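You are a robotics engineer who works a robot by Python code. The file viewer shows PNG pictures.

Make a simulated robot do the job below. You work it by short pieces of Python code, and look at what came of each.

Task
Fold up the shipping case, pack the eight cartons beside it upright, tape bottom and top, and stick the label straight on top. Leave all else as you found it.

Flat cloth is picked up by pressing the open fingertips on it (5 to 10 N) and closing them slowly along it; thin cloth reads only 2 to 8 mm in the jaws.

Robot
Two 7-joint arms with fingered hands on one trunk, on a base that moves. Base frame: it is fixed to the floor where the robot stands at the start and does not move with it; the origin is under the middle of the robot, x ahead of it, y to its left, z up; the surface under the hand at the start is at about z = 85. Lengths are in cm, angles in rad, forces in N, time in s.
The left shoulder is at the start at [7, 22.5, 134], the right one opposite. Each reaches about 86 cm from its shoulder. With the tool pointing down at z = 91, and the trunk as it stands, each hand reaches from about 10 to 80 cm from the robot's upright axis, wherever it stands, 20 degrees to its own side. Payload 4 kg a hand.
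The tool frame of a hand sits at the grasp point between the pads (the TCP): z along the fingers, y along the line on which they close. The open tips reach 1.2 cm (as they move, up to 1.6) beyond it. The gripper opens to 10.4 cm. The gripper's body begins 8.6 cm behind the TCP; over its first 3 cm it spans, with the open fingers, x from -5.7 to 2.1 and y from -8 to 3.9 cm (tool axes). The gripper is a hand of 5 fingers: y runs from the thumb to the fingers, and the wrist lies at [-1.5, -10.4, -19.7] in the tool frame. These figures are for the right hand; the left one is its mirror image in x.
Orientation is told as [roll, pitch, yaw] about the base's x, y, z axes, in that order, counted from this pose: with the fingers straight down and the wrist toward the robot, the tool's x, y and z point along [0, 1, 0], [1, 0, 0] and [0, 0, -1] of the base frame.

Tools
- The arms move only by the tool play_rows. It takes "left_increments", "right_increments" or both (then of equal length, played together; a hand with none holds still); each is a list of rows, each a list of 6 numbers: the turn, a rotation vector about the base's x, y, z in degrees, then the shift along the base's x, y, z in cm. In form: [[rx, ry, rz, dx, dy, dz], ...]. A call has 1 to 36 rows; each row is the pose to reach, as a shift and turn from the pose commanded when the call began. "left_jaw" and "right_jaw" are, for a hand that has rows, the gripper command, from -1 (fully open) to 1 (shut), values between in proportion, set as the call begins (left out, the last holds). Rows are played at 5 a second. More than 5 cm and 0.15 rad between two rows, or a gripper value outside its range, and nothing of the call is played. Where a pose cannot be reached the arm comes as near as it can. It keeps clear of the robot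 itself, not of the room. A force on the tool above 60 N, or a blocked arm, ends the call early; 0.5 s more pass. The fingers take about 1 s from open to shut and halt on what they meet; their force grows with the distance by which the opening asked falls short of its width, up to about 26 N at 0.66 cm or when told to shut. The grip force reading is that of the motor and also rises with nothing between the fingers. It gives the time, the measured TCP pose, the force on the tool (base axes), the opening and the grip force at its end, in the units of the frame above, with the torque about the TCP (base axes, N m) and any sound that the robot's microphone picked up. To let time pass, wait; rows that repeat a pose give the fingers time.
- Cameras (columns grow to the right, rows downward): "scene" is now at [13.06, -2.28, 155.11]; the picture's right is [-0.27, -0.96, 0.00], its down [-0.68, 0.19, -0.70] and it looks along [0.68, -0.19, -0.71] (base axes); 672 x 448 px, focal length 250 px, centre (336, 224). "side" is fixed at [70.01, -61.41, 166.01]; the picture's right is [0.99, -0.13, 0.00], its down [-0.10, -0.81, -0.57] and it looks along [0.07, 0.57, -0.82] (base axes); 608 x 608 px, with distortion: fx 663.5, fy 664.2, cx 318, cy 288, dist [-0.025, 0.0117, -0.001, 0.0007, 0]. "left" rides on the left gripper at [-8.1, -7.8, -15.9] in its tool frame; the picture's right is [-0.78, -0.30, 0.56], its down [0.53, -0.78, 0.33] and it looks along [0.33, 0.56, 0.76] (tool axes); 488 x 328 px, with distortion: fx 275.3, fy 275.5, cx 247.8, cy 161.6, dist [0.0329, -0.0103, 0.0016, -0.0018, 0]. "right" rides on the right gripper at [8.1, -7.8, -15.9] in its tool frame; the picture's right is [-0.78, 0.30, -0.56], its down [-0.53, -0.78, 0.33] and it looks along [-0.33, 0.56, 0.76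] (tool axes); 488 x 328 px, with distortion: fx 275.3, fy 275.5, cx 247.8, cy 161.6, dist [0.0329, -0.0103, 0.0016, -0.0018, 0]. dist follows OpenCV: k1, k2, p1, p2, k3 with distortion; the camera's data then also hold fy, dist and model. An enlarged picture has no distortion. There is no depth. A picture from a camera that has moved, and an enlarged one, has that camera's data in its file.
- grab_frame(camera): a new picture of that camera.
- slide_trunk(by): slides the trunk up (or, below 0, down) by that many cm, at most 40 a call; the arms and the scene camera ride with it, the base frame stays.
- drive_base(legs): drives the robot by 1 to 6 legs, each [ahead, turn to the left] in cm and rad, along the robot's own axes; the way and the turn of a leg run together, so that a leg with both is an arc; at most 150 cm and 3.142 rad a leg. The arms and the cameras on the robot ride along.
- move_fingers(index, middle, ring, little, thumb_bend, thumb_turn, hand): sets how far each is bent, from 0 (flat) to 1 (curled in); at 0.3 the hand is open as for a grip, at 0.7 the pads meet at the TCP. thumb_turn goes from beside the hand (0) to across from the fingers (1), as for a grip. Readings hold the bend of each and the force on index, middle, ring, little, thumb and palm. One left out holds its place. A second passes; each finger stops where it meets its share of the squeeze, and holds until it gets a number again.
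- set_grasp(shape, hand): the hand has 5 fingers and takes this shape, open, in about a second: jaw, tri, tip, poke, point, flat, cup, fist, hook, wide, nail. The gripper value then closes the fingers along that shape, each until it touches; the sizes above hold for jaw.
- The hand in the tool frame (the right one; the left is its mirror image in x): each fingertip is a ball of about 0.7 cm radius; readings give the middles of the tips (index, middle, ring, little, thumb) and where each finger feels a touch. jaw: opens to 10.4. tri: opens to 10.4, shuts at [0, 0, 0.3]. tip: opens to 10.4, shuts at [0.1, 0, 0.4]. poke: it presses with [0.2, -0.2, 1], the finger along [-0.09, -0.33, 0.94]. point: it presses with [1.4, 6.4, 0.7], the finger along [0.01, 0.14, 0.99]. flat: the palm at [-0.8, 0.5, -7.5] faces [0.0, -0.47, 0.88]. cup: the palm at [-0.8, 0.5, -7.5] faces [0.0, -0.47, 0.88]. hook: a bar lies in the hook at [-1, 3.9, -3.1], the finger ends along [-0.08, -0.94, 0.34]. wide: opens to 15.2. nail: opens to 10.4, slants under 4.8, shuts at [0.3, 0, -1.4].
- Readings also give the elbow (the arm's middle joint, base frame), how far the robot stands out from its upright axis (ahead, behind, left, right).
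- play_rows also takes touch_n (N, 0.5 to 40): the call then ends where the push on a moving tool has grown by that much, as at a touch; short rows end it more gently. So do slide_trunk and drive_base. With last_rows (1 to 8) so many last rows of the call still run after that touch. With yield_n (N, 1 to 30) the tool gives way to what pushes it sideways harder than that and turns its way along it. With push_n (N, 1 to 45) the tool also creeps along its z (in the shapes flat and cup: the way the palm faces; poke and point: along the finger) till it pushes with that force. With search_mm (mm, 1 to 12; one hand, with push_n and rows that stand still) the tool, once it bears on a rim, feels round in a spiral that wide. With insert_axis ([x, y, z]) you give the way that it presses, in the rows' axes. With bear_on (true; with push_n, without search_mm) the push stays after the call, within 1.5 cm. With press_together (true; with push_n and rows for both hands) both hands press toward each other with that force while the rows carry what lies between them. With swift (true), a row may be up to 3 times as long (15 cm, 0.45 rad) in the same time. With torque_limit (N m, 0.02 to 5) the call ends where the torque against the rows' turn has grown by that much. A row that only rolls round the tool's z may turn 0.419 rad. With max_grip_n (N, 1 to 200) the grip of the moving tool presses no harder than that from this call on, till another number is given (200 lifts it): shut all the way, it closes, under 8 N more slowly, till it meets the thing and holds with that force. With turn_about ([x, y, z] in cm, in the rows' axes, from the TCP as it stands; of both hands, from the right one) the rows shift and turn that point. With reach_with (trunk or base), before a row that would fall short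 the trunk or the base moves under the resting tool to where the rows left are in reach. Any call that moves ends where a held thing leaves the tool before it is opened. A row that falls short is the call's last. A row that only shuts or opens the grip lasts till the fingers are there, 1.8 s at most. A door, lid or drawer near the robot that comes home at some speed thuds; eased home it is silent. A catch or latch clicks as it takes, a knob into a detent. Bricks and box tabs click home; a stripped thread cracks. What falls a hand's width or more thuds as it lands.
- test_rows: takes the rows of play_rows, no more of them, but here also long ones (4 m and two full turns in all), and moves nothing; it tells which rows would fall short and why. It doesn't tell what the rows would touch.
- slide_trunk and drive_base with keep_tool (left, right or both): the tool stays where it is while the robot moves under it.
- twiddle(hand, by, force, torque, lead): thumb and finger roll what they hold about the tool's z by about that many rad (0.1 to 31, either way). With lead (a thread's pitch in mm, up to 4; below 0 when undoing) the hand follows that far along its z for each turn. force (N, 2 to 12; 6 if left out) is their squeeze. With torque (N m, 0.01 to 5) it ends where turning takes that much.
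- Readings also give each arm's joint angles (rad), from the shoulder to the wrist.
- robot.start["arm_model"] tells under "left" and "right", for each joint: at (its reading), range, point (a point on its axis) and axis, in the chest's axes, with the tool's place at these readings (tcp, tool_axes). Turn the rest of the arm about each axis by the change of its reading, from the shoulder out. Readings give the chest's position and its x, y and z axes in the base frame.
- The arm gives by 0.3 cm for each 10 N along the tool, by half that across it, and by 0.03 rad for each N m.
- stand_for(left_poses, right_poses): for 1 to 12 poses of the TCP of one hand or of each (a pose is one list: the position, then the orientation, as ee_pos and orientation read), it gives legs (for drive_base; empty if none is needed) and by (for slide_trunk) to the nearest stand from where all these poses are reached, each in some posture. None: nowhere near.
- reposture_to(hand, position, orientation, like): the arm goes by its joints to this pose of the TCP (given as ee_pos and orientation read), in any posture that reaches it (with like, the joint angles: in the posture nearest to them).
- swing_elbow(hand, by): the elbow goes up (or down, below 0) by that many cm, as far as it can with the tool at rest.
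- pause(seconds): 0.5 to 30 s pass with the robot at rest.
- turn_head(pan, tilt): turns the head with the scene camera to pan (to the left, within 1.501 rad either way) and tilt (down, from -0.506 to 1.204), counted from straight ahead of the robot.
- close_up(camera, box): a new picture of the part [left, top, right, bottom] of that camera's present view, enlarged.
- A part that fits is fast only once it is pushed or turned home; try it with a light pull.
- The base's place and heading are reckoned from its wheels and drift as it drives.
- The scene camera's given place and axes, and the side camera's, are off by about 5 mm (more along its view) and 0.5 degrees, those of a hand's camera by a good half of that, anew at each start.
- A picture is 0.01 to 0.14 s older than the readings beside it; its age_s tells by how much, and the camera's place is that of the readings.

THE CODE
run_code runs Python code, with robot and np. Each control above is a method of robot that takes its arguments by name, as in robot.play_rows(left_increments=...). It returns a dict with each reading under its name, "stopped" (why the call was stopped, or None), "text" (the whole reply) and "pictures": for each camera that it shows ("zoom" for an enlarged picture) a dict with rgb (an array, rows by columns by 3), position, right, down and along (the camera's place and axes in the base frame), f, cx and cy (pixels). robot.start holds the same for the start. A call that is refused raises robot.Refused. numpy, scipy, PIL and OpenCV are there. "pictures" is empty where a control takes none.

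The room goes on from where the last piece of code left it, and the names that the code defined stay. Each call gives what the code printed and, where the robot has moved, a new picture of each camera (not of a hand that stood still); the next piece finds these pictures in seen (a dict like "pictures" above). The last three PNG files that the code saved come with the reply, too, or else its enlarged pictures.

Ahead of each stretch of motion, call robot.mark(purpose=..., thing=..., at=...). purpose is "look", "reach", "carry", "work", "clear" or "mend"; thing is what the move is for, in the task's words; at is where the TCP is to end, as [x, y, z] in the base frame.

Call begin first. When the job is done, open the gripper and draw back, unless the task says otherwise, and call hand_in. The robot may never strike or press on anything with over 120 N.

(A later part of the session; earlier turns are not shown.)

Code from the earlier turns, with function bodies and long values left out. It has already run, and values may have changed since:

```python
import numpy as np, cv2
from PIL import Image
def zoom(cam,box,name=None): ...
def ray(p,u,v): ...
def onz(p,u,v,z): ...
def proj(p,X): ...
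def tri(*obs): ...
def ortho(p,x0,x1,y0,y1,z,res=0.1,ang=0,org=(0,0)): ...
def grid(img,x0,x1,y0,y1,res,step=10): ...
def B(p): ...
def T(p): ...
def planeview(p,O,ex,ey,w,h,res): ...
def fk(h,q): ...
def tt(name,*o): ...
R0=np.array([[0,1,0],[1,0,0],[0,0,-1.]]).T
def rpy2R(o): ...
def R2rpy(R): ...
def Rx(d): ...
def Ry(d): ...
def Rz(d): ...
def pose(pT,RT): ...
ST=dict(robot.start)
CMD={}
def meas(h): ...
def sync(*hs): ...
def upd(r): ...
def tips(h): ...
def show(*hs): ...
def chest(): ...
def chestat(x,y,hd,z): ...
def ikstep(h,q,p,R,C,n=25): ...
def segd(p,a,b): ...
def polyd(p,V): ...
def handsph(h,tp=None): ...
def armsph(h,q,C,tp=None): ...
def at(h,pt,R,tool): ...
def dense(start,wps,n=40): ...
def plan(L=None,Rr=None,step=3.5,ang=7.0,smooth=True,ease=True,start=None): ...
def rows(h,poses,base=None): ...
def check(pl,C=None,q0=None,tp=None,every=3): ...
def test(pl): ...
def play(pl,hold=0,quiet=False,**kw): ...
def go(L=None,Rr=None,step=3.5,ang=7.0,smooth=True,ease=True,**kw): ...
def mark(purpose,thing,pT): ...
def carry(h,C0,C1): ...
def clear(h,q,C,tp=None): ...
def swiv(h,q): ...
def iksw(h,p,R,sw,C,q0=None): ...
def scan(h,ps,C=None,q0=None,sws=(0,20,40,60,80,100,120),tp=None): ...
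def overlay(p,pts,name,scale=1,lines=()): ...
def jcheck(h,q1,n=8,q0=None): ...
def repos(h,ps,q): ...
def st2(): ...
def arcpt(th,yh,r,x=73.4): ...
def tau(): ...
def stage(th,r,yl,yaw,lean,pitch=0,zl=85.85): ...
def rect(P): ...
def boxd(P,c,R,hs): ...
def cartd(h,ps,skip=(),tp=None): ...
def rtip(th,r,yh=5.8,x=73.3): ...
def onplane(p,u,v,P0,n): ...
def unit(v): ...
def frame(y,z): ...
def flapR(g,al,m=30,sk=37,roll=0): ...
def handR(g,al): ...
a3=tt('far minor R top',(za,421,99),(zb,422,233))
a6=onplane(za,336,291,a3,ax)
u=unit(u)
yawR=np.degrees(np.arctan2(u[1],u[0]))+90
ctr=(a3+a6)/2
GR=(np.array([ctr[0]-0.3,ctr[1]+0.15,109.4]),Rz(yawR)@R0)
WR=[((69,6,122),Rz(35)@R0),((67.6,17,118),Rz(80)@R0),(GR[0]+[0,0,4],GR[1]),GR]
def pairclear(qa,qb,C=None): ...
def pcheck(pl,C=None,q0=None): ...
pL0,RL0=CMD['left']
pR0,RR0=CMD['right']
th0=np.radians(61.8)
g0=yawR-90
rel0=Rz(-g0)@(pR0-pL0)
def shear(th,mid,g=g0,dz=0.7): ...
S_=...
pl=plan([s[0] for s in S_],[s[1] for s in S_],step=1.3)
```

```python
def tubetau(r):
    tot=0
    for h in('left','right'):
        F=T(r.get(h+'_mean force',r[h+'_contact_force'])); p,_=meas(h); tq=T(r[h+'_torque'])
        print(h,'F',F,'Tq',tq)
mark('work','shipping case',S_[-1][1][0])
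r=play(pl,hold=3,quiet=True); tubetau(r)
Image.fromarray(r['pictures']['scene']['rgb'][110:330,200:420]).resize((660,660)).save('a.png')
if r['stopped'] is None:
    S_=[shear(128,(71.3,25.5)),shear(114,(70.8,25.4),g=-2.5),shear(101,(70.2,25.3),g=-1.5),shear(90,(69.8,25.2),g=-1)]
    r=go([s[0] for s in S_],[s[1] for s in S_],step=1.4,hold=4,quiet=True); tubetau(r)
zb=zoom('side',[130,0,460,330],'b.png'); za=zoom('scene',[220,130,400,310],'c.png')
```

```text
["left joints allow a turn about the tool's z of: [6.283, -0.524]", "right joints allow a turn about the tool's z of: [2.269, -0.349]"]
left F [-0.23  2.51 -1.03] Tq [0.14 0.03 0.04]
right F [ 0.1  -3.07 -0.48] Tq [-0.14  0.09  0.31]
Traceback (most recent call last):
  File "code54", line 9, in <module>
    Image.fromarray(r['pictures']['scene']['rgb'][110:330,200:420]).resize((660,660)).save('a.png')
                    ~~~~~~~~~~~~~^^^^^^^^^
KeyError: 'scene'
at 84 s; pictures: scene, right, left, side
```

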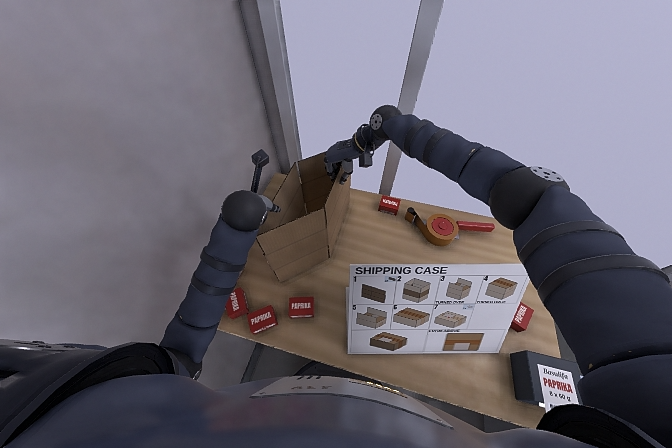

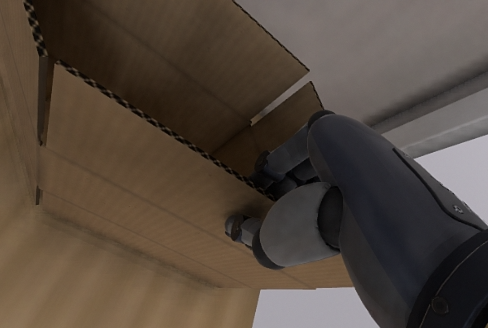

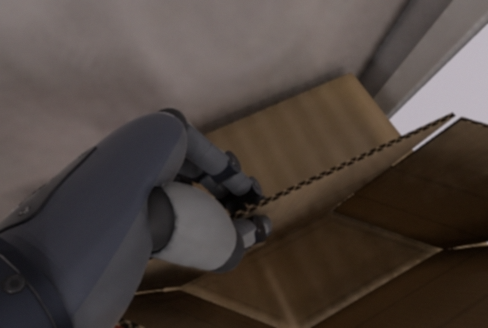

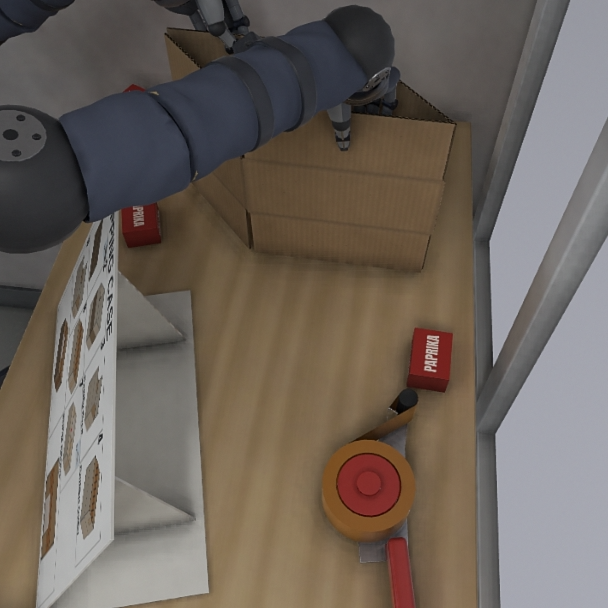

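```python
S_=[shear(128,(71.3,25.5)),shear(114,(70.8,25.4),g=-2.5),shear(101,(70.2,25.3),g=-1.5),shear(90,(69.8,25.2),g=-1)]
mark('work','shipping case',S_[-1][1][0])
r=go([s[0] for s in S_],[s[1] for s in S_],step=1.4,hold=5); tubetau(r)
zb=zoom('side',[130,0,460,330],'b.png'); za=zoom('scene',[220,130,400,310],'c.png')
```

```text
["left joints allow a turn about the tool's z of: [6.283, -0.698]", "right joints allow a turn about the tool's z of: [3.142, -1.396]"]
left p [ 68.95  34.5  110.88] rpy [-34.  14.  82.] F [ 1.1  3.  -2.2] Tq [ 0.19 -0.   -0.1 ] w 0.0 ff [13.9, 4.4, 4.0, 2.2, 21.6, 0.0] elb [ 29.  35. 113.] q [ 0.22  0.23 -0.23  2.02 -0.14 -1.66  1.75]
right p [ 70.7   16.2  110.14] rpy [-0.  0. 89.] F [-1.6 -1.6 -0.6] Tq [-0.04  0.05  0.25] w 0.0 ff [9.6, 5.8, 3.7, 2.9, 23.8, 0.1] elb [ 60. -22. 135.] q [ 1.3   0.34 -1.6   1.4   1.61 -0.81 -0.47]
left F [ 0.35  2.55 -1.05] Tq [ 0.19 -0.   -0.1 ]
right F [-0.34 -2.47  0.1 ] Tq [-0.04  0.05  0.25]
at 87 s; pictures: scene, right, left, side, b.png, c.png
```

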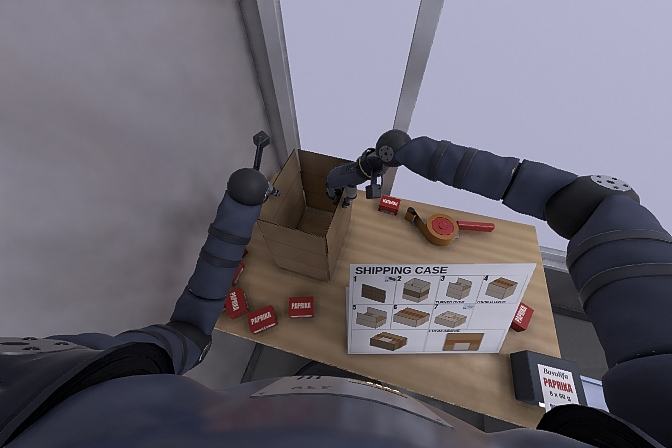

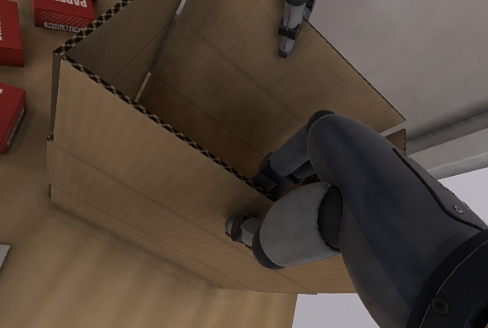

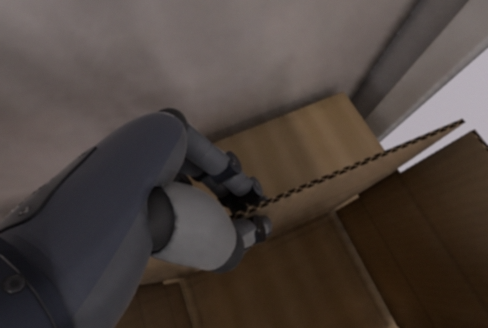

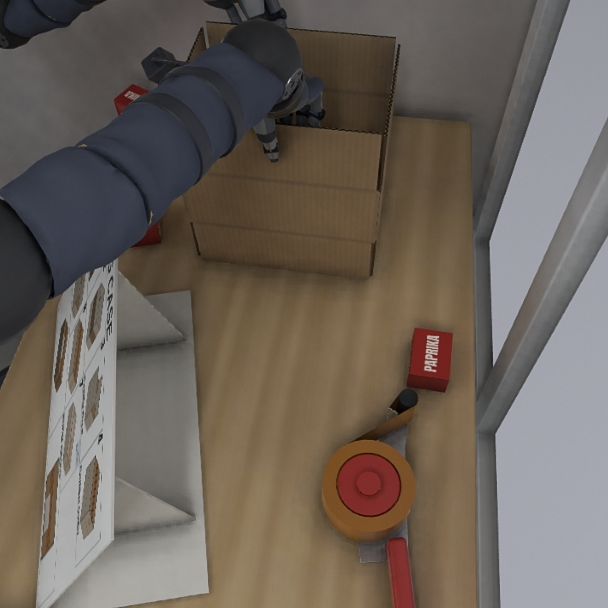

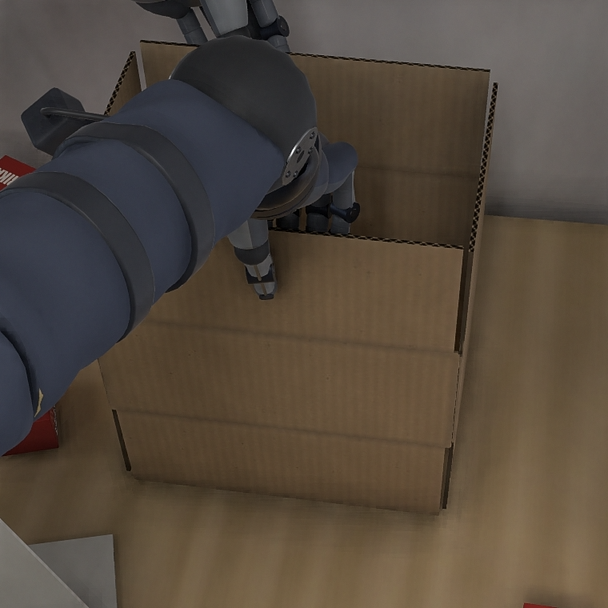

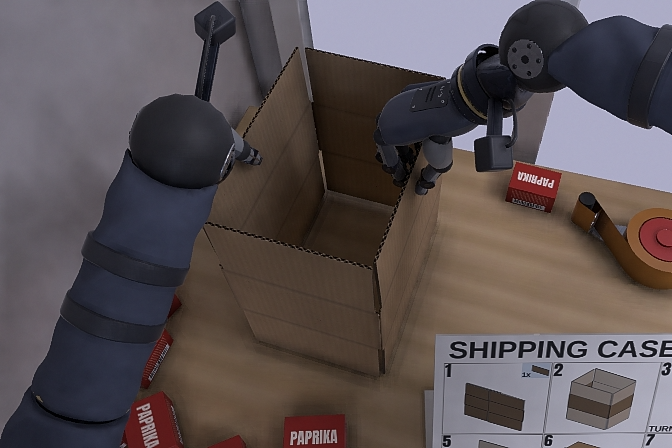

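```python
pr=seen['right']
a1=tt('L major far top',(za,297,47),(zb,489,70),(pr,404,118)); a2=tt('far minor L top',(za,306,48),(zb,496,84),(pr,405,130))
a4=tt('near minor L top',(za,206,224),(zb,135,53))
a6=tt('near minor R top',(za,372,267),(pr,54,53))
a5=tt('near right foot',(za,381,375),(zb,127,470))
a3=T(onz(zb,470,251,113.9)); print('far minor R top',a3,'R major far top',T(onz(zb,463,248,114.1)))
print('long dir',np.degrees(np.arctan2(*(a2-a4)[1::-1])),'short dir',np.degrees(np.arctan2(*(a4-a6)[1::-1])),np.degrees(np.arctan2(*(a2-a3)[1::-1])),np.linalg.norm(a2-a4),np.linalg.norm(a4-a6))
```

```text
L major far top [ 83.94  33.77 114.2 ] [0.33, 0.07, 0.35]
far minor L top [ 84.57  32.81 113.81] [0.26, 0.08, 0.25]
near minor L top [ 58.39  33.58 113.68] [0.09, 0.09]
near minor R top [ 57.75  16.39 113.76] [0.16, 0.16]
near right foot [57.73 16.32 86.81] [0.1, 0.1]
far minor R top [ 83.69  15.49 113.9 ] R major far top [ 83.24  15.48 114.1 ]
long dir -1.6902959875924197 short dir 87.86763699787218 87.09749888134328 26.193796001779422 17.20364978718258
at 87 s; pictures: none, as the robot has not moved
```

```python
(pl_,Rl_),(pr_,Rr_)=CMD['left'],CMD['right']
mark('carry','shipping case',pr_+[0,0,-0.9])
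r=go([(pl_+[0,0.15,-0.5],Rl_),(pl_+[0,0.2,-1.3],Rl_)],[(pr_+[0,-0.15,-0.5],Rr_),(pr_+[0,-0.2,-1.3],Rr_)],step=0.25,ease=False,touch_n=3.5)
MIDL=np.array([1.09,5.94,0.37])
def nearpt(ps,r_,y=22.8,H=(58.2,103.4)):
    t=np.radians(ps); return np.array([H[0]+r_*np.sin(t)-0.95*np.cos(t),y,H[1]+r_*np.cos(t)+0.95*np.sin(t)])
pl_,Rl_=CMD['left']; RN=Rz(-2)@R0
WL=[(pl_,Rl_),(pl_+[-1.5,0,5],Rl_),((61,32,120),Rz(50)@Rx(-8)@R0),((51,26,119),Rz(10)@R0),at('left',nearpt(0,7.8)+[-2.2,0,1.5],RN,MIDL),at('left',nearpt(0,7.8)+[-1.2,0,0],RN,MIDL)]
pl=plan(WL,step=3.2); qq=check(pl); pcheck(pl); test(pl)
```

```text
STOPPED: stopped in row 6 (right hand): the force on the tool changed by as much as was asked; the commanded pose now lies on the row's line, as far along as the tool got
["left joints allow a turn about the tool's z of: [6.283, -0.698]", "right joints allow a turn about the tool's z of: [3.142, -1.222]", "stopped in row 6 (right hand): the force on the tool changed by as much as was asked; the commanded pose now lies on the row's line, as far along as the tool got"]
left p [ 68.81  34.55 110.11] rpy [-34.  14.  82.] F [0.  0.3 0.2] Tq [ 0.14  0.   -0.16] w 0.0 ff [12.2, 3.9, 3.5, 2.9, 21.7, 0.0] elb [ 29.  35. 113.] q [ 0.21  0.23 -0.22  2.   -0.14 -1.64  1.75]
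right p [ 70.71  15.84 109.33] rpy [ 0.  0. 90.] F [-0.2 -1.1  0.4] Tq [-0.04  0.03  0.09] w 0.0 ff [14.0, 5.0, 2.6, 2.5, 24.8, 0.0] elb [ 60. -22. 135.] q [ 1.28  0.34 -1.6   1.38  1.62 -0.81 -0.49]
l 0 [ 69.  35. 111.] err 0.0 0.0 sign 22.0(14) wall 13.3(7) elb [ 29.  35. 113.] [ 0.2  0.2 -0.2  2.  -0.1 -1.7  1.7]
l 3 [ 66.  34. 117.] err 0.0 0.0 sign 25.3(26) wall 10.4(7) elb [ 32.  38. 115.] [ 0.3  0.3 -0.2  2.2 -0.1 -1.9  1.5]
l 6 [ 63.  33. 120.] err 2.3 0.1 sign 24.7(26) wall 6.8(7) elb [ 34.  42. 117.] [ 0.4  0.4 -0.4  2.3  0.1 -2.   1.4]
l 9 [ 59.  31. 120.] err 0.1 0.01 sign 22.4(31) wall -3.4(7) elb [ 35.  52. 127.] [ 0.7  0.8 -0.8  2.4  0.5 -2.   1.6]
l 12 [ 53.  28. 119.] err 3.0 0.1 sign 20.6(27) wall -5.2(7) elb [ 32.  54. 128.] [ 0.7  0.9 -0.9  2.5  0.5 -1.9  1.4]
l 15 [ 50.  23. 116.] err 6.0 0.18 sign 16.3(18) wall -4.6(7) elb [ 31.  53. 126.] [ 0.6  0.9 -1.   2.5  0.4 -1.8  1.3]
l 17 [ 50.  22. 112.] err 2.7 0.07 sign 13.4(27) wall -4.3(7) elb [ 30.  53. 125.] [ 0.5  0.9 -1.1  2.5  0.3 -1.6  1.2]
arms apart [(11.9, 26, 24), (12.9, 26, 24), (13.6, 26, 24), (13.8, 31, 24), (13.8, 31, 24), (13.3, 31, 24), (12.7, 31, 24), (12.0, 27, 24), (12.9, 27, 24), (12.8, 18, 18), (13.1, 18, 18), (13.2, 18, 18), (13.0, 18, 18), (12.8, 18, 18), (12.6, 18, 18), (12.5, 18, 18), (14.2, 18, 18), (14.4, 24, 24)]
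TEST: left hand would fall short: row 12, 13, 14, 15, 16, 17, 18 (row 12: joint 4 at its end (1 is at the shoulder); short by 0.6 cm and 0.035 rad; the last pose is in reach with the trunk moved by -30.0 cm; with reach_with the robot looks for a place from which the rows are in reach)
at 89 s; pictures: scene, right, left, side
```

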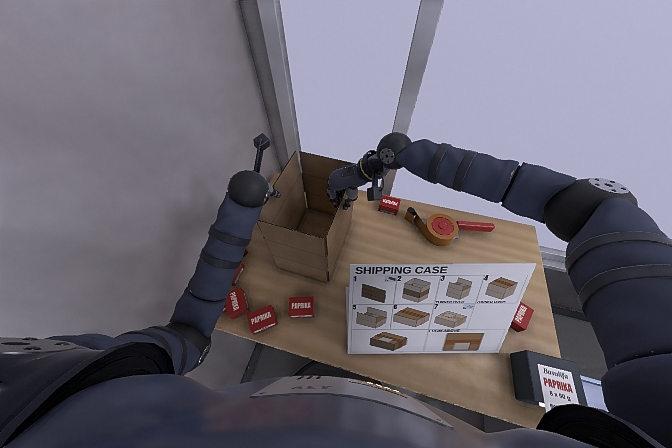

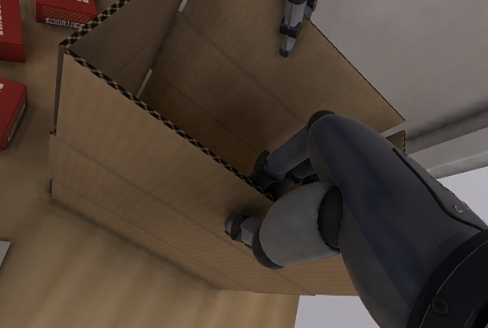

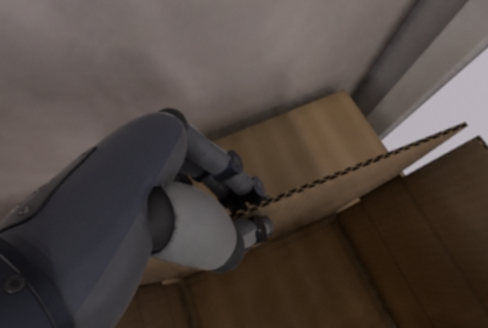

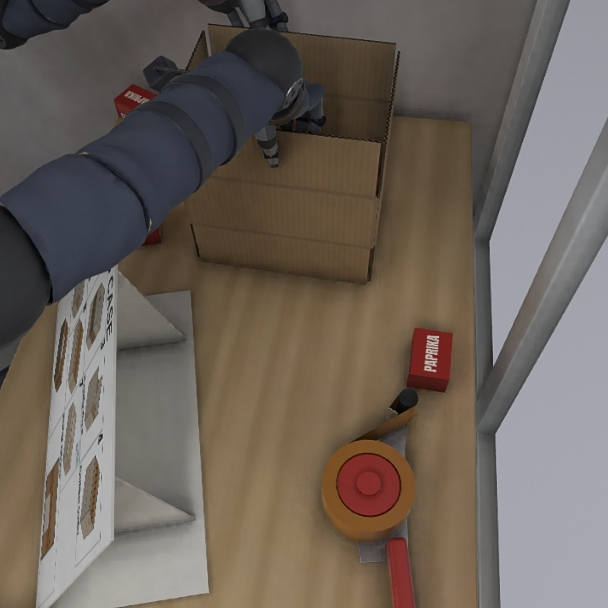

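```python
def RNp(p,y=-2): return Rz(y)@Ry(-p)@R0
WL=[(pl_,Rl_),(pl_+[-2,0,5],Rl_),((59,33.5,117),Rz(35)@Ry(-28)@Rx(-14)@R0),at('left',(52.5,26,116.5),RNp(42,6),MIDL),at('left',nearpt(0,7.6)+[-1.8,0,0],RNp(42),MIDL)]
pl=plan(WL,step=3.2); qq=check(pl); pcheck(pl); test(pl)
def casehit(pl_h,h,panels,tp=None):
    hs,hr=handsph(h,tp); out=[]
    for p,R in pl_h:
        P=hs@R.T+p; d=np.min([polyd(P,V) for V in panels],0)-hr-0.2; out.append((round(float(d.min()),1),int(d.argmin())))
    print('to case',out)
cn=[np.array(v) for v in((58.3,33.9),(84.4,33.1),(83.8,15.5),(57.7,16.3))]
def wallp(a,b,z0=85,z1=112.9): return [np.r_[a,z0],np.r_[b,z0],np.r_[b,z1],np.r_[a,z1]]
casehit(pl['left'],'left',[wallp(cn[i],cn[(i+1)%4]) for i in range(4)],tp=[[-.6,4.5,.3],[1.1,4.5,.4],[2.8,4.5,0],[4.3,4.4,-1.7],[0,-4.6,.2]])
WN=[at('left',nearpt(a,r_),RNp(p),MIDL) for a,r_,p in((0,7.6,42),(20,7.5,38),(45,7.1,30),(70,6.8,20),(95,6.4,10),(120,6.0,0),(140,5.7,-6),(158,5.5,-10))]
pl2=plan(WN,step=1.6,ang=6,start={'left':pl['left'][-1]}); _=check(pl2,q0=qq); pcheck(pl2,q0=qq)
```

```text
l 0 [ 69.  35. 111.] err 0.0 0.0 sign 22.0(14) wall 13.2(7) elb [ 29.  35. 113.] [ 0.2  0.2 -0.2  2.  -0.1 -1.7  1.7]
l 3 [ 65.  35. 116.] err 0.0 0.0 sign 24.0(26) wall 10.4(7) elb [ 28.  38. 114.] [ 0.2  0.3 -0.3  2.2 -0.1 -1.8  1.6]
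l 6 [ 63.  34. 117.] err 0.0 0.0 sign 22.6(26) wall 6.1(7) elb [ 25.  42. 115.] [ 0.1  0.5 -0.4  2.3 -0.2 -1.7  1.5]
l 9 [ 61.  34. 117.] err 0.0 0.0 sign 20.3(18) wall 1.8(7) elb [ 22.  47. 117.] [ 0.   0.7 -0.5  2.4 -0.3 -1.5  1.4]
l 12 [ 56.  32. 117.] err 2.7 0.06 sign 16.8(18) wall -1.8(7) elb [ 16.  50. 121.] [-0.2  0.9 -0.6  2.5 -0.6 -1.3  1.4]
l 15 [ 48.  25. 113.] err 1.1 0.03 sign 15.6(27) wall -0.9(7) elb [  9.  49. 123.] [-0.5  0.9 -0.8  2.5 -1.2 -1.1  1.5]
l 18 [ 51.  22. 107.] err 0.0 0.0 sign 11.8(27) wall -0.1(7) elb [ 12.  49. 121.] [-0.3  0.8 -0.9  2.3 -1.3 -0.9  1.6]
arms apart [(11.9, 26, 24), (13.1, 26, 24), (13.6, 26, 24), (13.9, 26, 24), (14.3, 26, 24), (14.7, 31, 24), (14.3, 18, 18), (13.6, 18, 18), (13.2, 18, 18), (13.2, 18, 18), (13.7, 18, 18), (14.8, 18, 18), (16.7, 18, 18), (19.8, 18, 18), (21.2, 27, 24), (21.0, 24, 18), (20.2, 24, 18), (19.3, 27, 27), (18.2, 27, 27)]
TEST: left hand would fall short: row 13, 14, 15, 16, 17 (row 13: joint 4 at its end (1 is at the shoulder); short by 2.8 cm and 0.087 rad; another posture of the arm reaches the last pose; with reach_with the robot looks for a place from which the rows are in reach)
to case [(2.6, 13), (3.6, 13), (3.9, 13), (3.9, 13), (3.8, 13), (3.7, 13), (3.0, 13), (2.2, 13), (1.6, 13), (1.2, 13), (1.6, 13), (2.6, 13), (4.6, 10), (4.5, 10), (5.4, 9), (6.0, 9), (5.3, 9), (3.7, 10), (2.6, 10)]
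l 0 [ 51.  22. 107.] err 0.0 0.0 sign 11.8(27) wall 0.1(7) elb [ 12.  48. 121.] [-0.3  0.8 -0.9  2.3 -1.2 -0.9  1.6]
l 3 [ 56.  22. 107.] err 0.0 0.0 sign 11.3(24) wall 0.5(7) elb [ 16.  48. 119.] [-0.1  0.8 -0.9  2.3 -0.8 -0.9  1.3]
l 6 [ 59.  22. 105.] err 0.0 0.0 sign 8.2(18) wall 0.7(7) elb [ 23.  48. 118.] [ 0.1  0.7 -0.9  2.2 -0.3 -1.1  1. ]
l 9 [ 58.  22. 102.] err 0.0 0.0 sign 6.0(18) wall 1.4(7) elb [ 27.  47. 118.] [ 0.3  0.7 -0.9  2.1  0.1 -1.3  0.9]
l 12 [ 55.  22. 100.] err 0.0 0.0 sign 5.3(18) wall 1.8(7) elb [ 28.  47. 118.] [ 0.3  0.7 -0.9  2.1  0.3 -1.4  0.8]
arms apart [(17.5, 27, 27), (16.1, 27, 27), (14.7, 27, 27), (13.4, 27, 27), (12.3, 27, 27), (11.5, 24, 24), (10.6, 24, 24), (10.1, 24, 24), (9.6, 24, 27), (9.2, 24, 27), (9.2, 24, 27), (9.7, 24, 27), (10.2, 24, 27)]
at 89 s; pictures: scene, side
```

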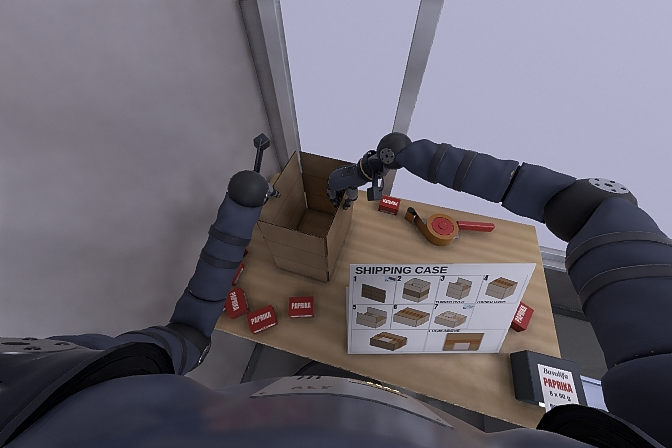

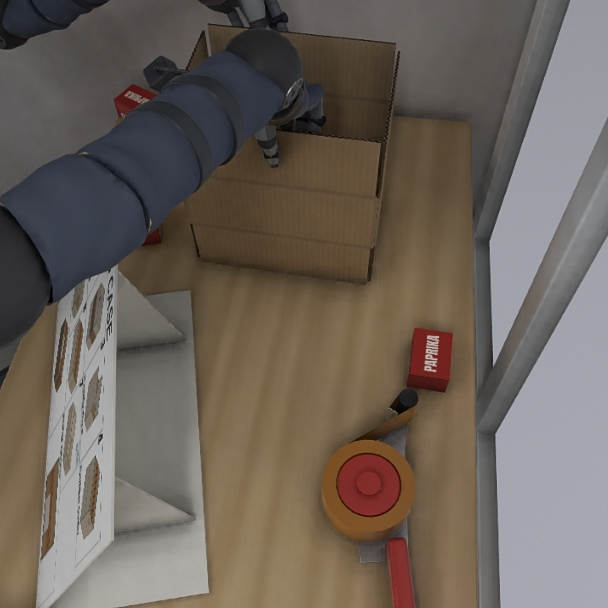

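```python
THL=np.array([0.0,-5.94,0.19])
def farpt(ps,r_,y=24.3,H=(83.9,103.4)):
    t=np.radians(ps); return np.array([H[0]-r_*np.sin(t)+0.95*np.cos(t),y,H[1]+r_*np.cos(t)+0.95*np.sin(t)])
def RF(p,y=-25,l=0): return Rz(y)@Rx(-l)@Ry(p)@R0
TPO=[[-.6,5.8,.3],[1.1,5.9,.4],[2.8,6,0],[4.3,5.6,-1.9],[0,-5.9,.2]]
WL=[(pl_,Rl_),(pl_+[-1,0,5],Rl_),((74,31,118.5),Rz(35)@Rx(-12)@R0),at('left',(85.5,26,116),RF(0,-15),MIDL),at('left',farpt(0,7.3)+[1.3,0,0],RF(0,-25),MIDL)]
pl=plan(WL,step=3.2); qq=check(pl); pcheck(pl); test(pl)
walls=[wallp(cn[i],cn[(i+1)%4]) for i in range(4)]
casehit(pl['left'],'left',walls,tp=TPO)
WF=[at('left',farpt(a,r_,y),RF(p,yw),MIDL) for a,r_,p,yw,y in((0,7.3,0,-25,24.3),(20,7.2,0,-25,24.3),(45,7.0,0,-27,24.3),(70,6.7,0,-30,24.3),(95,6.4,0,-30,24.3),(120,6.1,0,-30,24.3),(140,5.8,0,-30,24.3),(155,5.6,0,-30,24.3))]
pl2=plan(WF,step=1.6,ang=6,start={'left':pl['left'][-1]}); q2=check(pl2,q0=qq); pcheck(pl2,q0=qq); casehit(pl2['left'],'left',[walls[0],walls[2],walls[3]],tp=TPO)
RT_=RF(0,-12,10)
WT=[at('left',(77,25,107),RF(0,-28),MIDL),at('left',(63,27,115),RF(-5,-18,6),THL),at('left',(56.5,25.5,115),RF(-8,-12,8),THL),at('left',nearpt(0,7.5,25)+[-1.2,0,0],RF(-8,-12,10),THL)]
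WT+=[at('left',nearpt(a,r_,25),RF(p,-12,10),THL) for a,r_,p in((20,7.4,-6),(45,7.1,-3),(70,6.8,0),(95,6.4,0),(120,6.0,0),(140,5.7,0),(155,5.5,0))]
pl3=plan(WT,step=2.2,ang=6,start={'left':pl2['left'][-1]}); q3=check(pl3,q0=q2); pcheck(pl3,q0=q2); casehit(pl3['left'],'left',[walls[0],walls[2]],tp=TPO)
```

```text
l 0 [ 69.  35. 111.] err 0.0 0.0 sign 22.0(14) wall 13.2(7) elb [ 29.  35. 113.] [ 0.2  0.2 -0.2  2.  -0.1 -1.7  1.7]
l 3 [ 68.  34. 117.] err 0.0 0.0 sign 25.0(13) wall 10.6(7) elb [ 32.  38. 115.] [ 0.3  0.3 -0.2  2.1 -0.  -1.8  1.5]
l 6 [ 71.  33. 118.] err 0.0 0.0 sign 26.2(13) wall 8.3(7) elb [ 36.  40. 117.] [ 0.5  0.4 -0.3  2.   0.1 -1.8  1.3]
l 9 [ 74.  31. 118.] err 0.0 0.0 sign 26.9(12) wall 7.2(7) elb [ 39.  41. 120.] [ 0.6  0.4 -0.4  1.9  0.2 -1.7  1. ]
l 12 [ 76.  29. 118.] err 0.0 0.0 sign 27.6(26) wall 6.4(7) elb [ 41.  42. 122.] [ 0.7  0.4 -0.5  1.8  0.4 -1.6  0.7]
l 15 [ 78.  27. 117.] err 0.0 0.0 sign 26.8(18) wall 6.3(7) elb [ 42.  42. 123.] [ 0.8  0.4 -0.6  1.6  0.6 -1.4  0.4]
l 18 [ 80.  26. 113.] err 0.0 0.0 sign 24.0(18) wall 6.9(7) elb [ 43.  42. 124.] [ 0.8  0.4 -0.6  1.4  0.7 -1.3  0. ]
l 19 [ 80.  26. 111.] err 0.0 0.0 sign 22.9(18) wall 7.1(7) elb [ 43.  41. 123.] [ 0.8  0.4 -0.6  1.4  0.8 -1.2 -0.1]
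arms apart [(11.9, 26, 24), (12.8, 26, 24), (13.0, 26, 24), (12.9, 26, 24), (12.6, 26, 24), (12.2, 31, 24), (11.6, 31, 24), (11.1, 31, 24), (10.7, 26, 24), (10.3, 26, 24), (9.8, 27, 25), (9.2, 27, 25), (8.6, 27, 25), (8.1, 27, 25), (7.6, 27, 25), (7.3, 27, 25), (7.1, 27, 25), (7.0, 27, 25), (6.3, 26, 25), (5.6, 18, 24)]
TEST: every row is in reach
to case [(2.7, 5), (4.9, 13), (5.3, 13), (5.6, 9), (5.5, 9), (5.3, 9), (5.1, 9), (4.8, 9), (4.7, 9), (4.4, 10), (4.2, 10), (4.1, 10), (4.1, 10), (4.1, 11), (3.6, 10), (3.1, 10), (2.7, 10), (2.1, 9), (0.2, 9), (0.3, 9)]
l 0 [ 80.  26. 111.] err 0.0 0.0 sign 22.4(18) wall 6.7(7) elb [ 42.  42. 123.] [ 0.8  0.4 -0.6  1.4  0.8 -1.2 -0. ]
l 3 [ 75.  26. 110.] err 0.0 0.0 sign 19.5(18) wall 4.6(7) elb [ 39.  44. 121.] [ 0.7  0.5 -0.6  1.6  0.8 -1.3  0. ]
l 6 [ 72.  26. 107.] err 0.0 0.0 sign 16.6(18) wall 3.5(7) elb [ 36.  45. 120.] [ 0.6  0.5 -0.6  1.7  0.8 -1.2 -0.1]
l 9 [ 72.  26. 102.] err 0.0 0.0 sign 14.6(18) wall 4.5(7) elb [ 35.  44. 119.] [ 0.5  0.5 -0.6  1.6  0.8 -1.1 -0.1]
l 12 [75. 26. 99.] err 0.0 0.0 sign 15.3(18) wall 6.3(7) elb [ 37.  42. 119.] [ 0.6  0.4 -0.7  1.4  0.8 -1.  -0.2]
arms apart [(5.7, 18, 24), (5.1, 24, 25), (4.3, 24, 25), (3.8, 24, 25), (3.7, 24, 25), (4.0, 24, 25), (4.5, 24, 25), (5.2, 24, 25), (6.1, 24, 25), (6.2, 18, 24), (5.6, 18, 24), (4.9, 18, 24), (4.5, 18, 24)]
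to case [(4.1, 13), (4.2, 13), (4.2, 13), (4.1, 13), (3.9, 13), (3.6, 13), (2.6, 5), (1.6, 5), (1.0, 5), (0.4, 3), (0.3, 3), (-0.4, 2), (-0.7, 2)]
l 0 [ 74.  26. 100.] err 0.0 0.0 sign 15.3(18) wall 5.8(7) elb [ 37.  43. 119.] [ 0.6  0.5 -0.7  1.4  0.8 -1.  -0.2]
l 3 [ 72.  27. 106.] err 0.0 0.0 sign 16.4(18) wall 3.3(7) elb [ 35.  45. 120.] [ 0.5  0.6 -0.6  1.7  0.8 -1.2 -0. ]
l 6 [ 70.  26. 113.] err 0.0 0.0 sign 20.1(18) wall 2.1(7) elb [ 35.  46. 121.] [ 0.5  0.6 -0.5  1.9  0.8 -1.3  0.2]
l 9 [ 66.  25. 116.] err 0.0 0.0 sign 19.0(27) wall 1.4(7) elb [ 32.  47. 120.] [ 0.4  0.6 -0.5  2.1  0.7 -1.3  0.4]
l 12 [ 62.  24. 113.] err 0.0 0.0 sign 15.7(27) wall 1.3(7) elb [ 26.  47. 118.] [ 0.2  0.7 -0.4  2.2  0.6 -1.2  0.5]
l 15 [ 67.  24. 111.] err 0.0 0.0 sign 16.9(18) wall 3.1(7) elb [ 31.  45. 118.] [ 0.4  0.6 -0.5  2.   0.6 -1.2  0.4]
l 18 [ 70.  24. 105.] err 0.0 0.0 sign 14.8(18) wall 5.2(7) elb [ 34.  43. 118.] [ 0.4  0.5 -0.6  1.7  0.6 -1.2  0.3]
l 21 [ 68.  24. 100.] err 0.0 0.0 sign 10.9(18) wall 5.5(7) elb [ 30.  43. 116.] [ 0.3  0.5 -0.6  1.7  0.6 -1.   0.3]
l 22 [67. 24. 99.] err 0.0 0.0 sign 10.3(18) wall 5.3(7) elb [ 30.  43. 116.] [ 0.3  0.5 -0.6  1.7  0.6 -1.   0.3]
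arms apart [(4.7, 18, 24), (5.3, 18, 24), (6.1, 24, 25), (5.2, 24, 25), (4.8, 24, 24), (4.7, 24, 24), (5.2, 24, 24), (5.1, 27, 24), (4.8, 27, 24), (5.6, 27, 24), (7.2, 27, 24), (7.9, 27, 24), (7.6, 24, 24), (7.0, 24, 24), (5.2, 24, 24), (4.0, 24, 24), (3.4, 24, 24), (3.6, 24, 24), (4.5, 24, 24), (5.2, 18, 24), (5.6, 18, 24), (6.1, 24, 27), (6.2, 24, 27)]
to case [(-0.1, 2), (0.1, 3), (0.7, 5), (1.8, 5), (3.2, 7), (3.8, 13), (4.5, 13), (5.5, 13), (6.3, 13), (6.6, 12), (6.7, 12), (6.5, 9), (5.4, 9), (5.3, 12), (5.2, 12), (5.2, 12), (4.2, 7), (3.2, 7), (2.3, 5), (2.0, 5), (1.9, 2), (1.2, 2), (1.1, 2)]
at 89 s; pictures: scene, side
```

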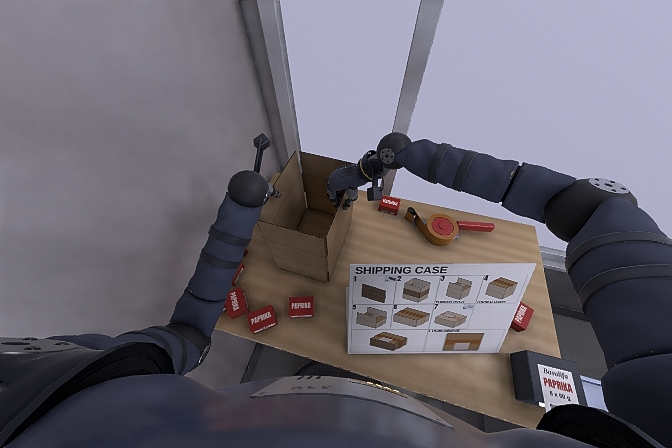

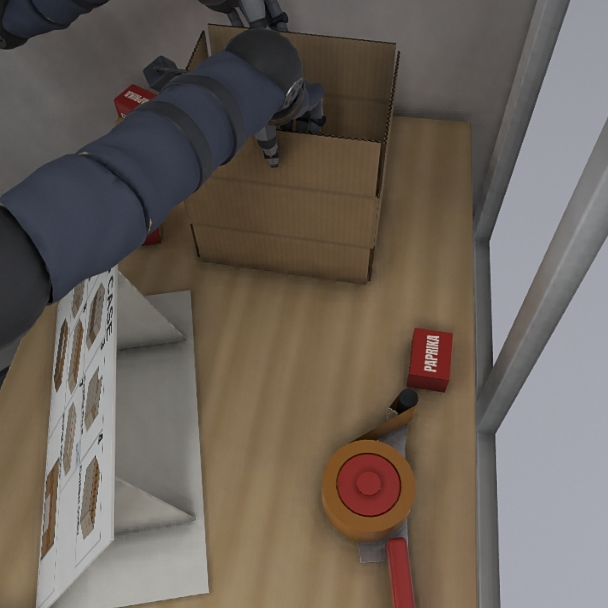

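```python
WL=[(pl_,Rl_),(pl_+[-0.5,0,1.5],Rl_),(pl_+[-1,0,5],Rl_),((74,31,118),Rz(35)@Rx(-12)@R0),at('left',(86,25,116),RF(0,-12),MIDL),at('left',farpt(0,7.3,23.8)+[1.7,0,0],RF(0,-20),MIDL)]
pl=plan(WL,step=3.2); pl['left']=[CMD['left']]*2+pl['left']
mark('reach','shipping case',WL[-1][0])
r=play(pl,left_jaw=-1); print(tips('left'),swiv('left',ST['left_joint angles']))
zb=zoom('side',[130,0,460,330],'b.png'); za=zoom('scene',[220,130,400,310],'c.png')
```

```text
["left joints allow a turn about the tool's z of: [1.396, -2.269]"]
left p [ 80.42  24.71 111.35] rpy [  0.  -0. -20.] F [2.  0.4 2.4] Tq [-0.03 -0.05  0.02] w 10.41 ff [2.1, 0.0, 0.1, 0.1, 0.1, 0.0] elb [ 43.  41. 123.] q [ 0.78  0.36 -0.64  1.43  0.67 -1.24  0.07]
[[ 85.94  22.12 111.2 ]
 [ 86.34  23.79 110.97]
 [ 87.03  25.25 111.35]
 [ 86.93  26.84 113.14]
 [ 74.71  26.7  111.19]] 39.9855287389339
at 95 s; pictures: scene, left, side, b.png, c.png
```

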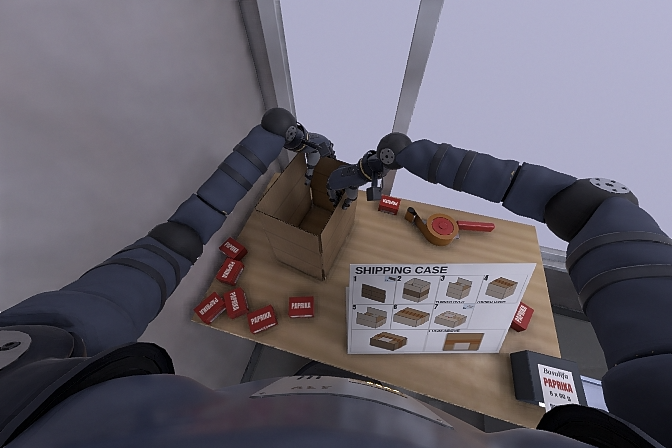

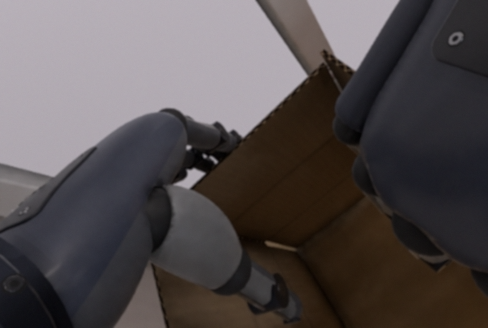

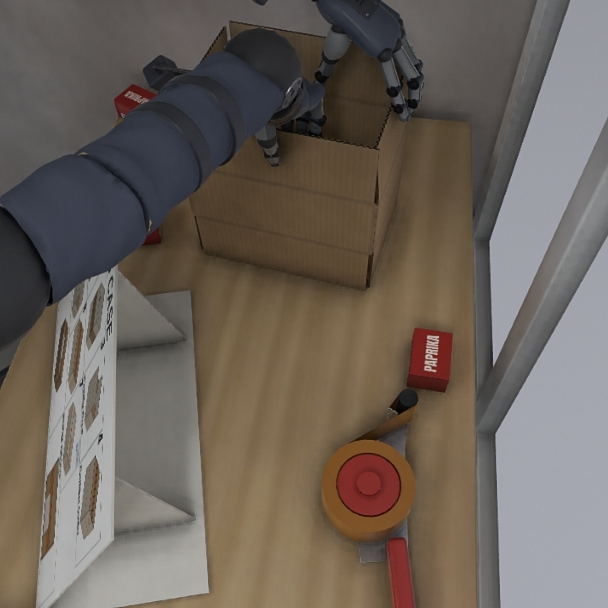

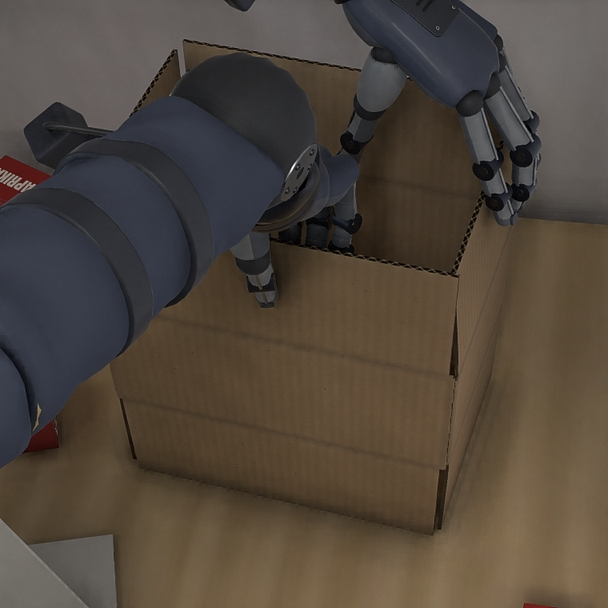

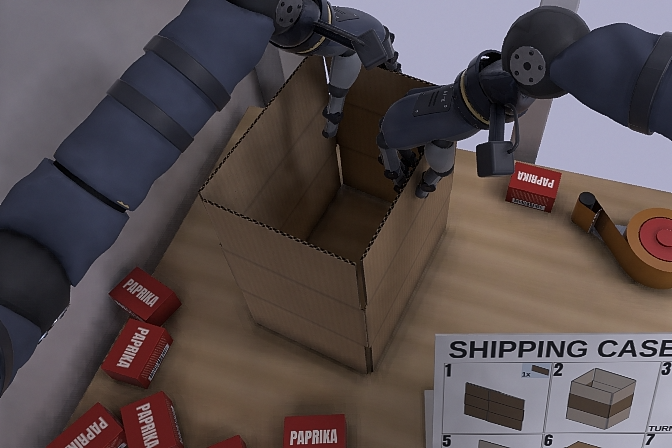

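```python
pf=seen['left']
b1=tt('near minor L top',(za,201,196),(zb,177,50)); b2=tt('L major near top',(za,199,191),(zb,184,42))
b3=tt('R major far top',(zb,455,276),(pf,324,51))
print('near minor R top',T(onz(za,356,264,113.1)))
print('feet NR',tt('NR',(za,371,372),(zb,137,460)),'FR',T(onz(zb,438,532,85.3)),'NL',T(onz(za,258,324,85.3)),'FL',T(onz(za,343,183,85.3)))
show('right')
```

```text
near minor L top [ 61.27  35.37 113.32] [0.27, 0.27]
L major near top [ 61.69  35.76 113.64] [0.16, 0.16]
R major far top [ 82.84  13.58 113.42] [0.09, 0.09]
near minor R top [ 58.1  18.2 113.1]
NR [58.07 17.83 86.17] [0.0, 0.0]
feet NR [58.07 17.83 86.17] FR [83.57 14.07 85.3 ] NL [60.94 34.95 85.3 ] FL [87.5  31.37 85.3 ]
right p [ 70.74  15.84 109.34] rpy [-0. -0. 89.] F [-1.3  0.3  0.7] Tq [ 0.06  0.   -0.02] w 0.0 ff [15.2, 5.8, 1.5, 0.0, 22.3, 0.0] elb [ 60. -22. 135.] q [ 1.29  0.34 -1.6   1.39  1.61 -0.81 -0.47]
at 95 s; pictures: none, as the robot has not moved
```

```python
CC=np.array([72.3,24.5,0]); CG=-8.5
def cf(p): return CC+Rz(CG)@np.array(p,float)
def flappt(side,ps,r_,y,H=(12.85,103.4)):
    t=np.radians(ps); return cf([side*(H[0]-r_*np.sin(t)+0.95*np.cos(t)),y,H[1]+r_*np.cos(t)+0.95*np.sin(t)])
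def cwalls():
    cn=[cf(v)[:2] for v in((-13.1,8.8,0),(13.1,8.8,0),(13.1,-8.8,0),(-13.1,-8.8,0))]; return [wallp(cn[i],cn[(i+1)%4]) for i in range(4)]
walls=cwalls(); IDX=np.array([-0.6,5.85,0.3])
print(Rz(-CG)@(tips('left')[0]-CC))
WF=[at('left',flappt(1,a,r_,y),RF(p,yw),IDX) for a,r_,p,yw,y in((15,7.6,0,-22,-0.6),(45,7.2,0,-26,-1.0),(70,6.8,0,-29,-1.4),(95,6.4,0,-30,-1.7))]
WF+=[at('left',flappt(1,a,r_,y),RF(p,yw),MIDL) for a,r_,p,yw,y in((120,5.8,0,-30,-0.4),(140,5.5,0,-30,-0.6),(152,5.4,0,-30,-0.8))]
pl2=plan(WF,step=1.3,ang=6); q2=check(pl2); pcheck(pl2); casehit(pl2['left'],'left',[walls[0],walls[2],walls[3]],tp=TPO); test(pl2)
```

```text
[ 13.84  -0.34 111.2 ]
l 0 [ 80.  25. 111.] err 0.0 0.0 sign 22.2(18) wall 7.7(7) elb [ 43.  41. 123.] [ 0.8  0.4 -0.6  1.4  0.7 -1.2  0.1]
l 3 [ 77.  25. 110.] err 0.0 0.0 sign 19.9(18) wall 5.8(7) elb [ 40.  43. 122.] [ 0.7  0.4 -0.6  1.6  0.7 -1.3  0. ]
l 6 [ 74.  25. 108.] err 0.0 0.0 sign 17.4(18) wall 4.8(7) elb [ 38.  44. 121.] [ 0.6  0.5 -0.6  1.6  0.8 -1.2 -0. ]
l 9 [ 74.  25. 104.] err 0.0 0.0 sign 15.3(18) wall 5.1(7) elb [ 37.  43. 120.] [ 0.6  0.5 -0.7  1.6  0.8 -1.1 -0.1]
l 12 [ 75.  25. 101.] err 0.0 0.0 sign 14.2(18) wall 6.4(7) elb [ 37.  42. 119.] [ 0.6  0.4 -0.7  1.4  0.8 -1.  -0.2]
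l 14 [76. 24. 99.] err 0.0 0.0 sign 14.4(18) wall 7.6(7) elb [ 38.  41. 119.] [ 0.6  0.4 -0.7  1.4  0.8 -1.  -0.2]
arms apart [(4.8, 18, 22), (4.8, 22, 25), (4.4, 24, 25), (3.8, 24, 25), (3.5, 24, 25), (3.4, 24, 25), (3.5, 24, 25), (3.8, 24, 25), (4.3, 24, 25), (4.8, 18, 24), (4.5, 18, 24), (4.2, 18, 24), (3.6, 18, 24), (2.9, 18, 24), (2.6, 18, 24)]
to case [(3.4, 12), (3.6, 12), (3.8, 12), (3.9, 12), (4.1, 12), (4.0, 7), (3.4, 7), (2.8, 5), (2.1, 5), (1.7, 5), (1.7, 5), (1.7, 3), (1.7, 2), (1.4, 2), (1.3, 2)]
TEST: every row is in reach
at 95 s; pictures: scene, side
```

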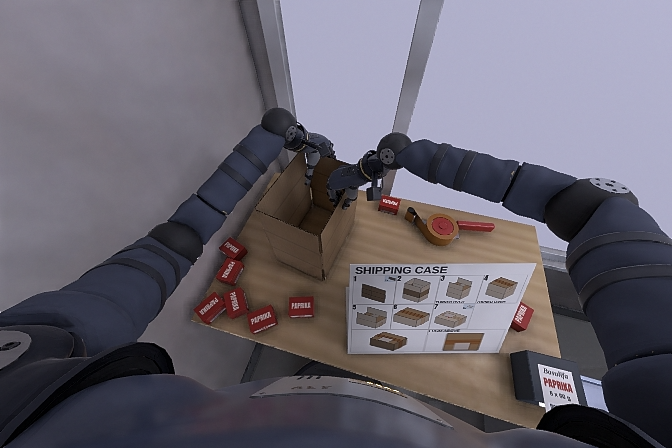

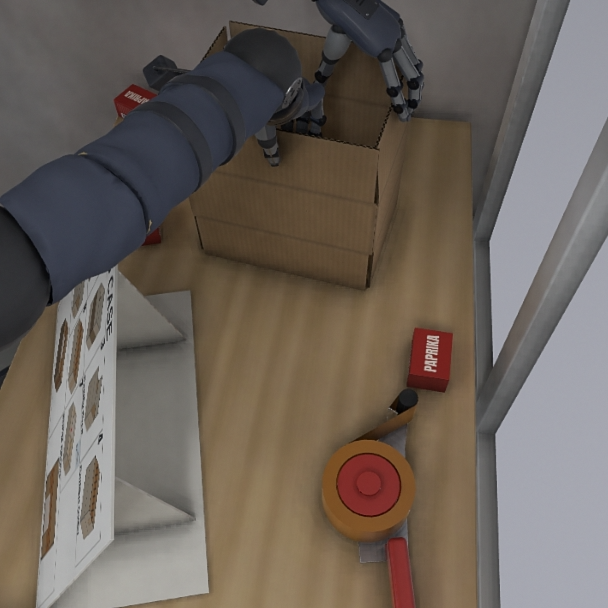

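```python
mark('work','shipping case',WF[-1][0])
r=go(WF[:3],step=1.3,hold=2); show('right'); print(ST['left_touch'])
zb=zoom('side',[130,0,460,330],'b.png'); za=zoom('scene',[220,130,400,310],'c.png')
```

```text
["left joints allow a turn about the tool's z of: [2.094, -1.745]"]
left p [ 74.35  25.49 107.61] rpy [ -0.  -2. -28.] F [9.  1.5 8.1] Tq [-0.33 -0.39  0.38] w 10.11 ff [11.6, 0.0, 0.1, 0.0, 0.1, 0.0] elb [ 37.  44. 120.] q [ 0.6   0.5  -0.62  1.62  0.77 -1.17 -0.04]
right p [ 70.58  15.59 109.34] rpy [-0. -0. 89.] F [-4.9 -2.6  0. ] Tq [ 0.06 -0.02 -0.05] w 0.0 ff [14.3, 5.1, 1.0, 0.1, 23.5, 0.0] elb [ 59. -23. 135.] q [ 1.28  0.35 -1.6   1.4   1.61 -0.81 -0.47]
[[-0.81, 5.67, 0.23], None, None, None, None]
at 98 s; pictures: scene, left, side, b.png, c.png
```

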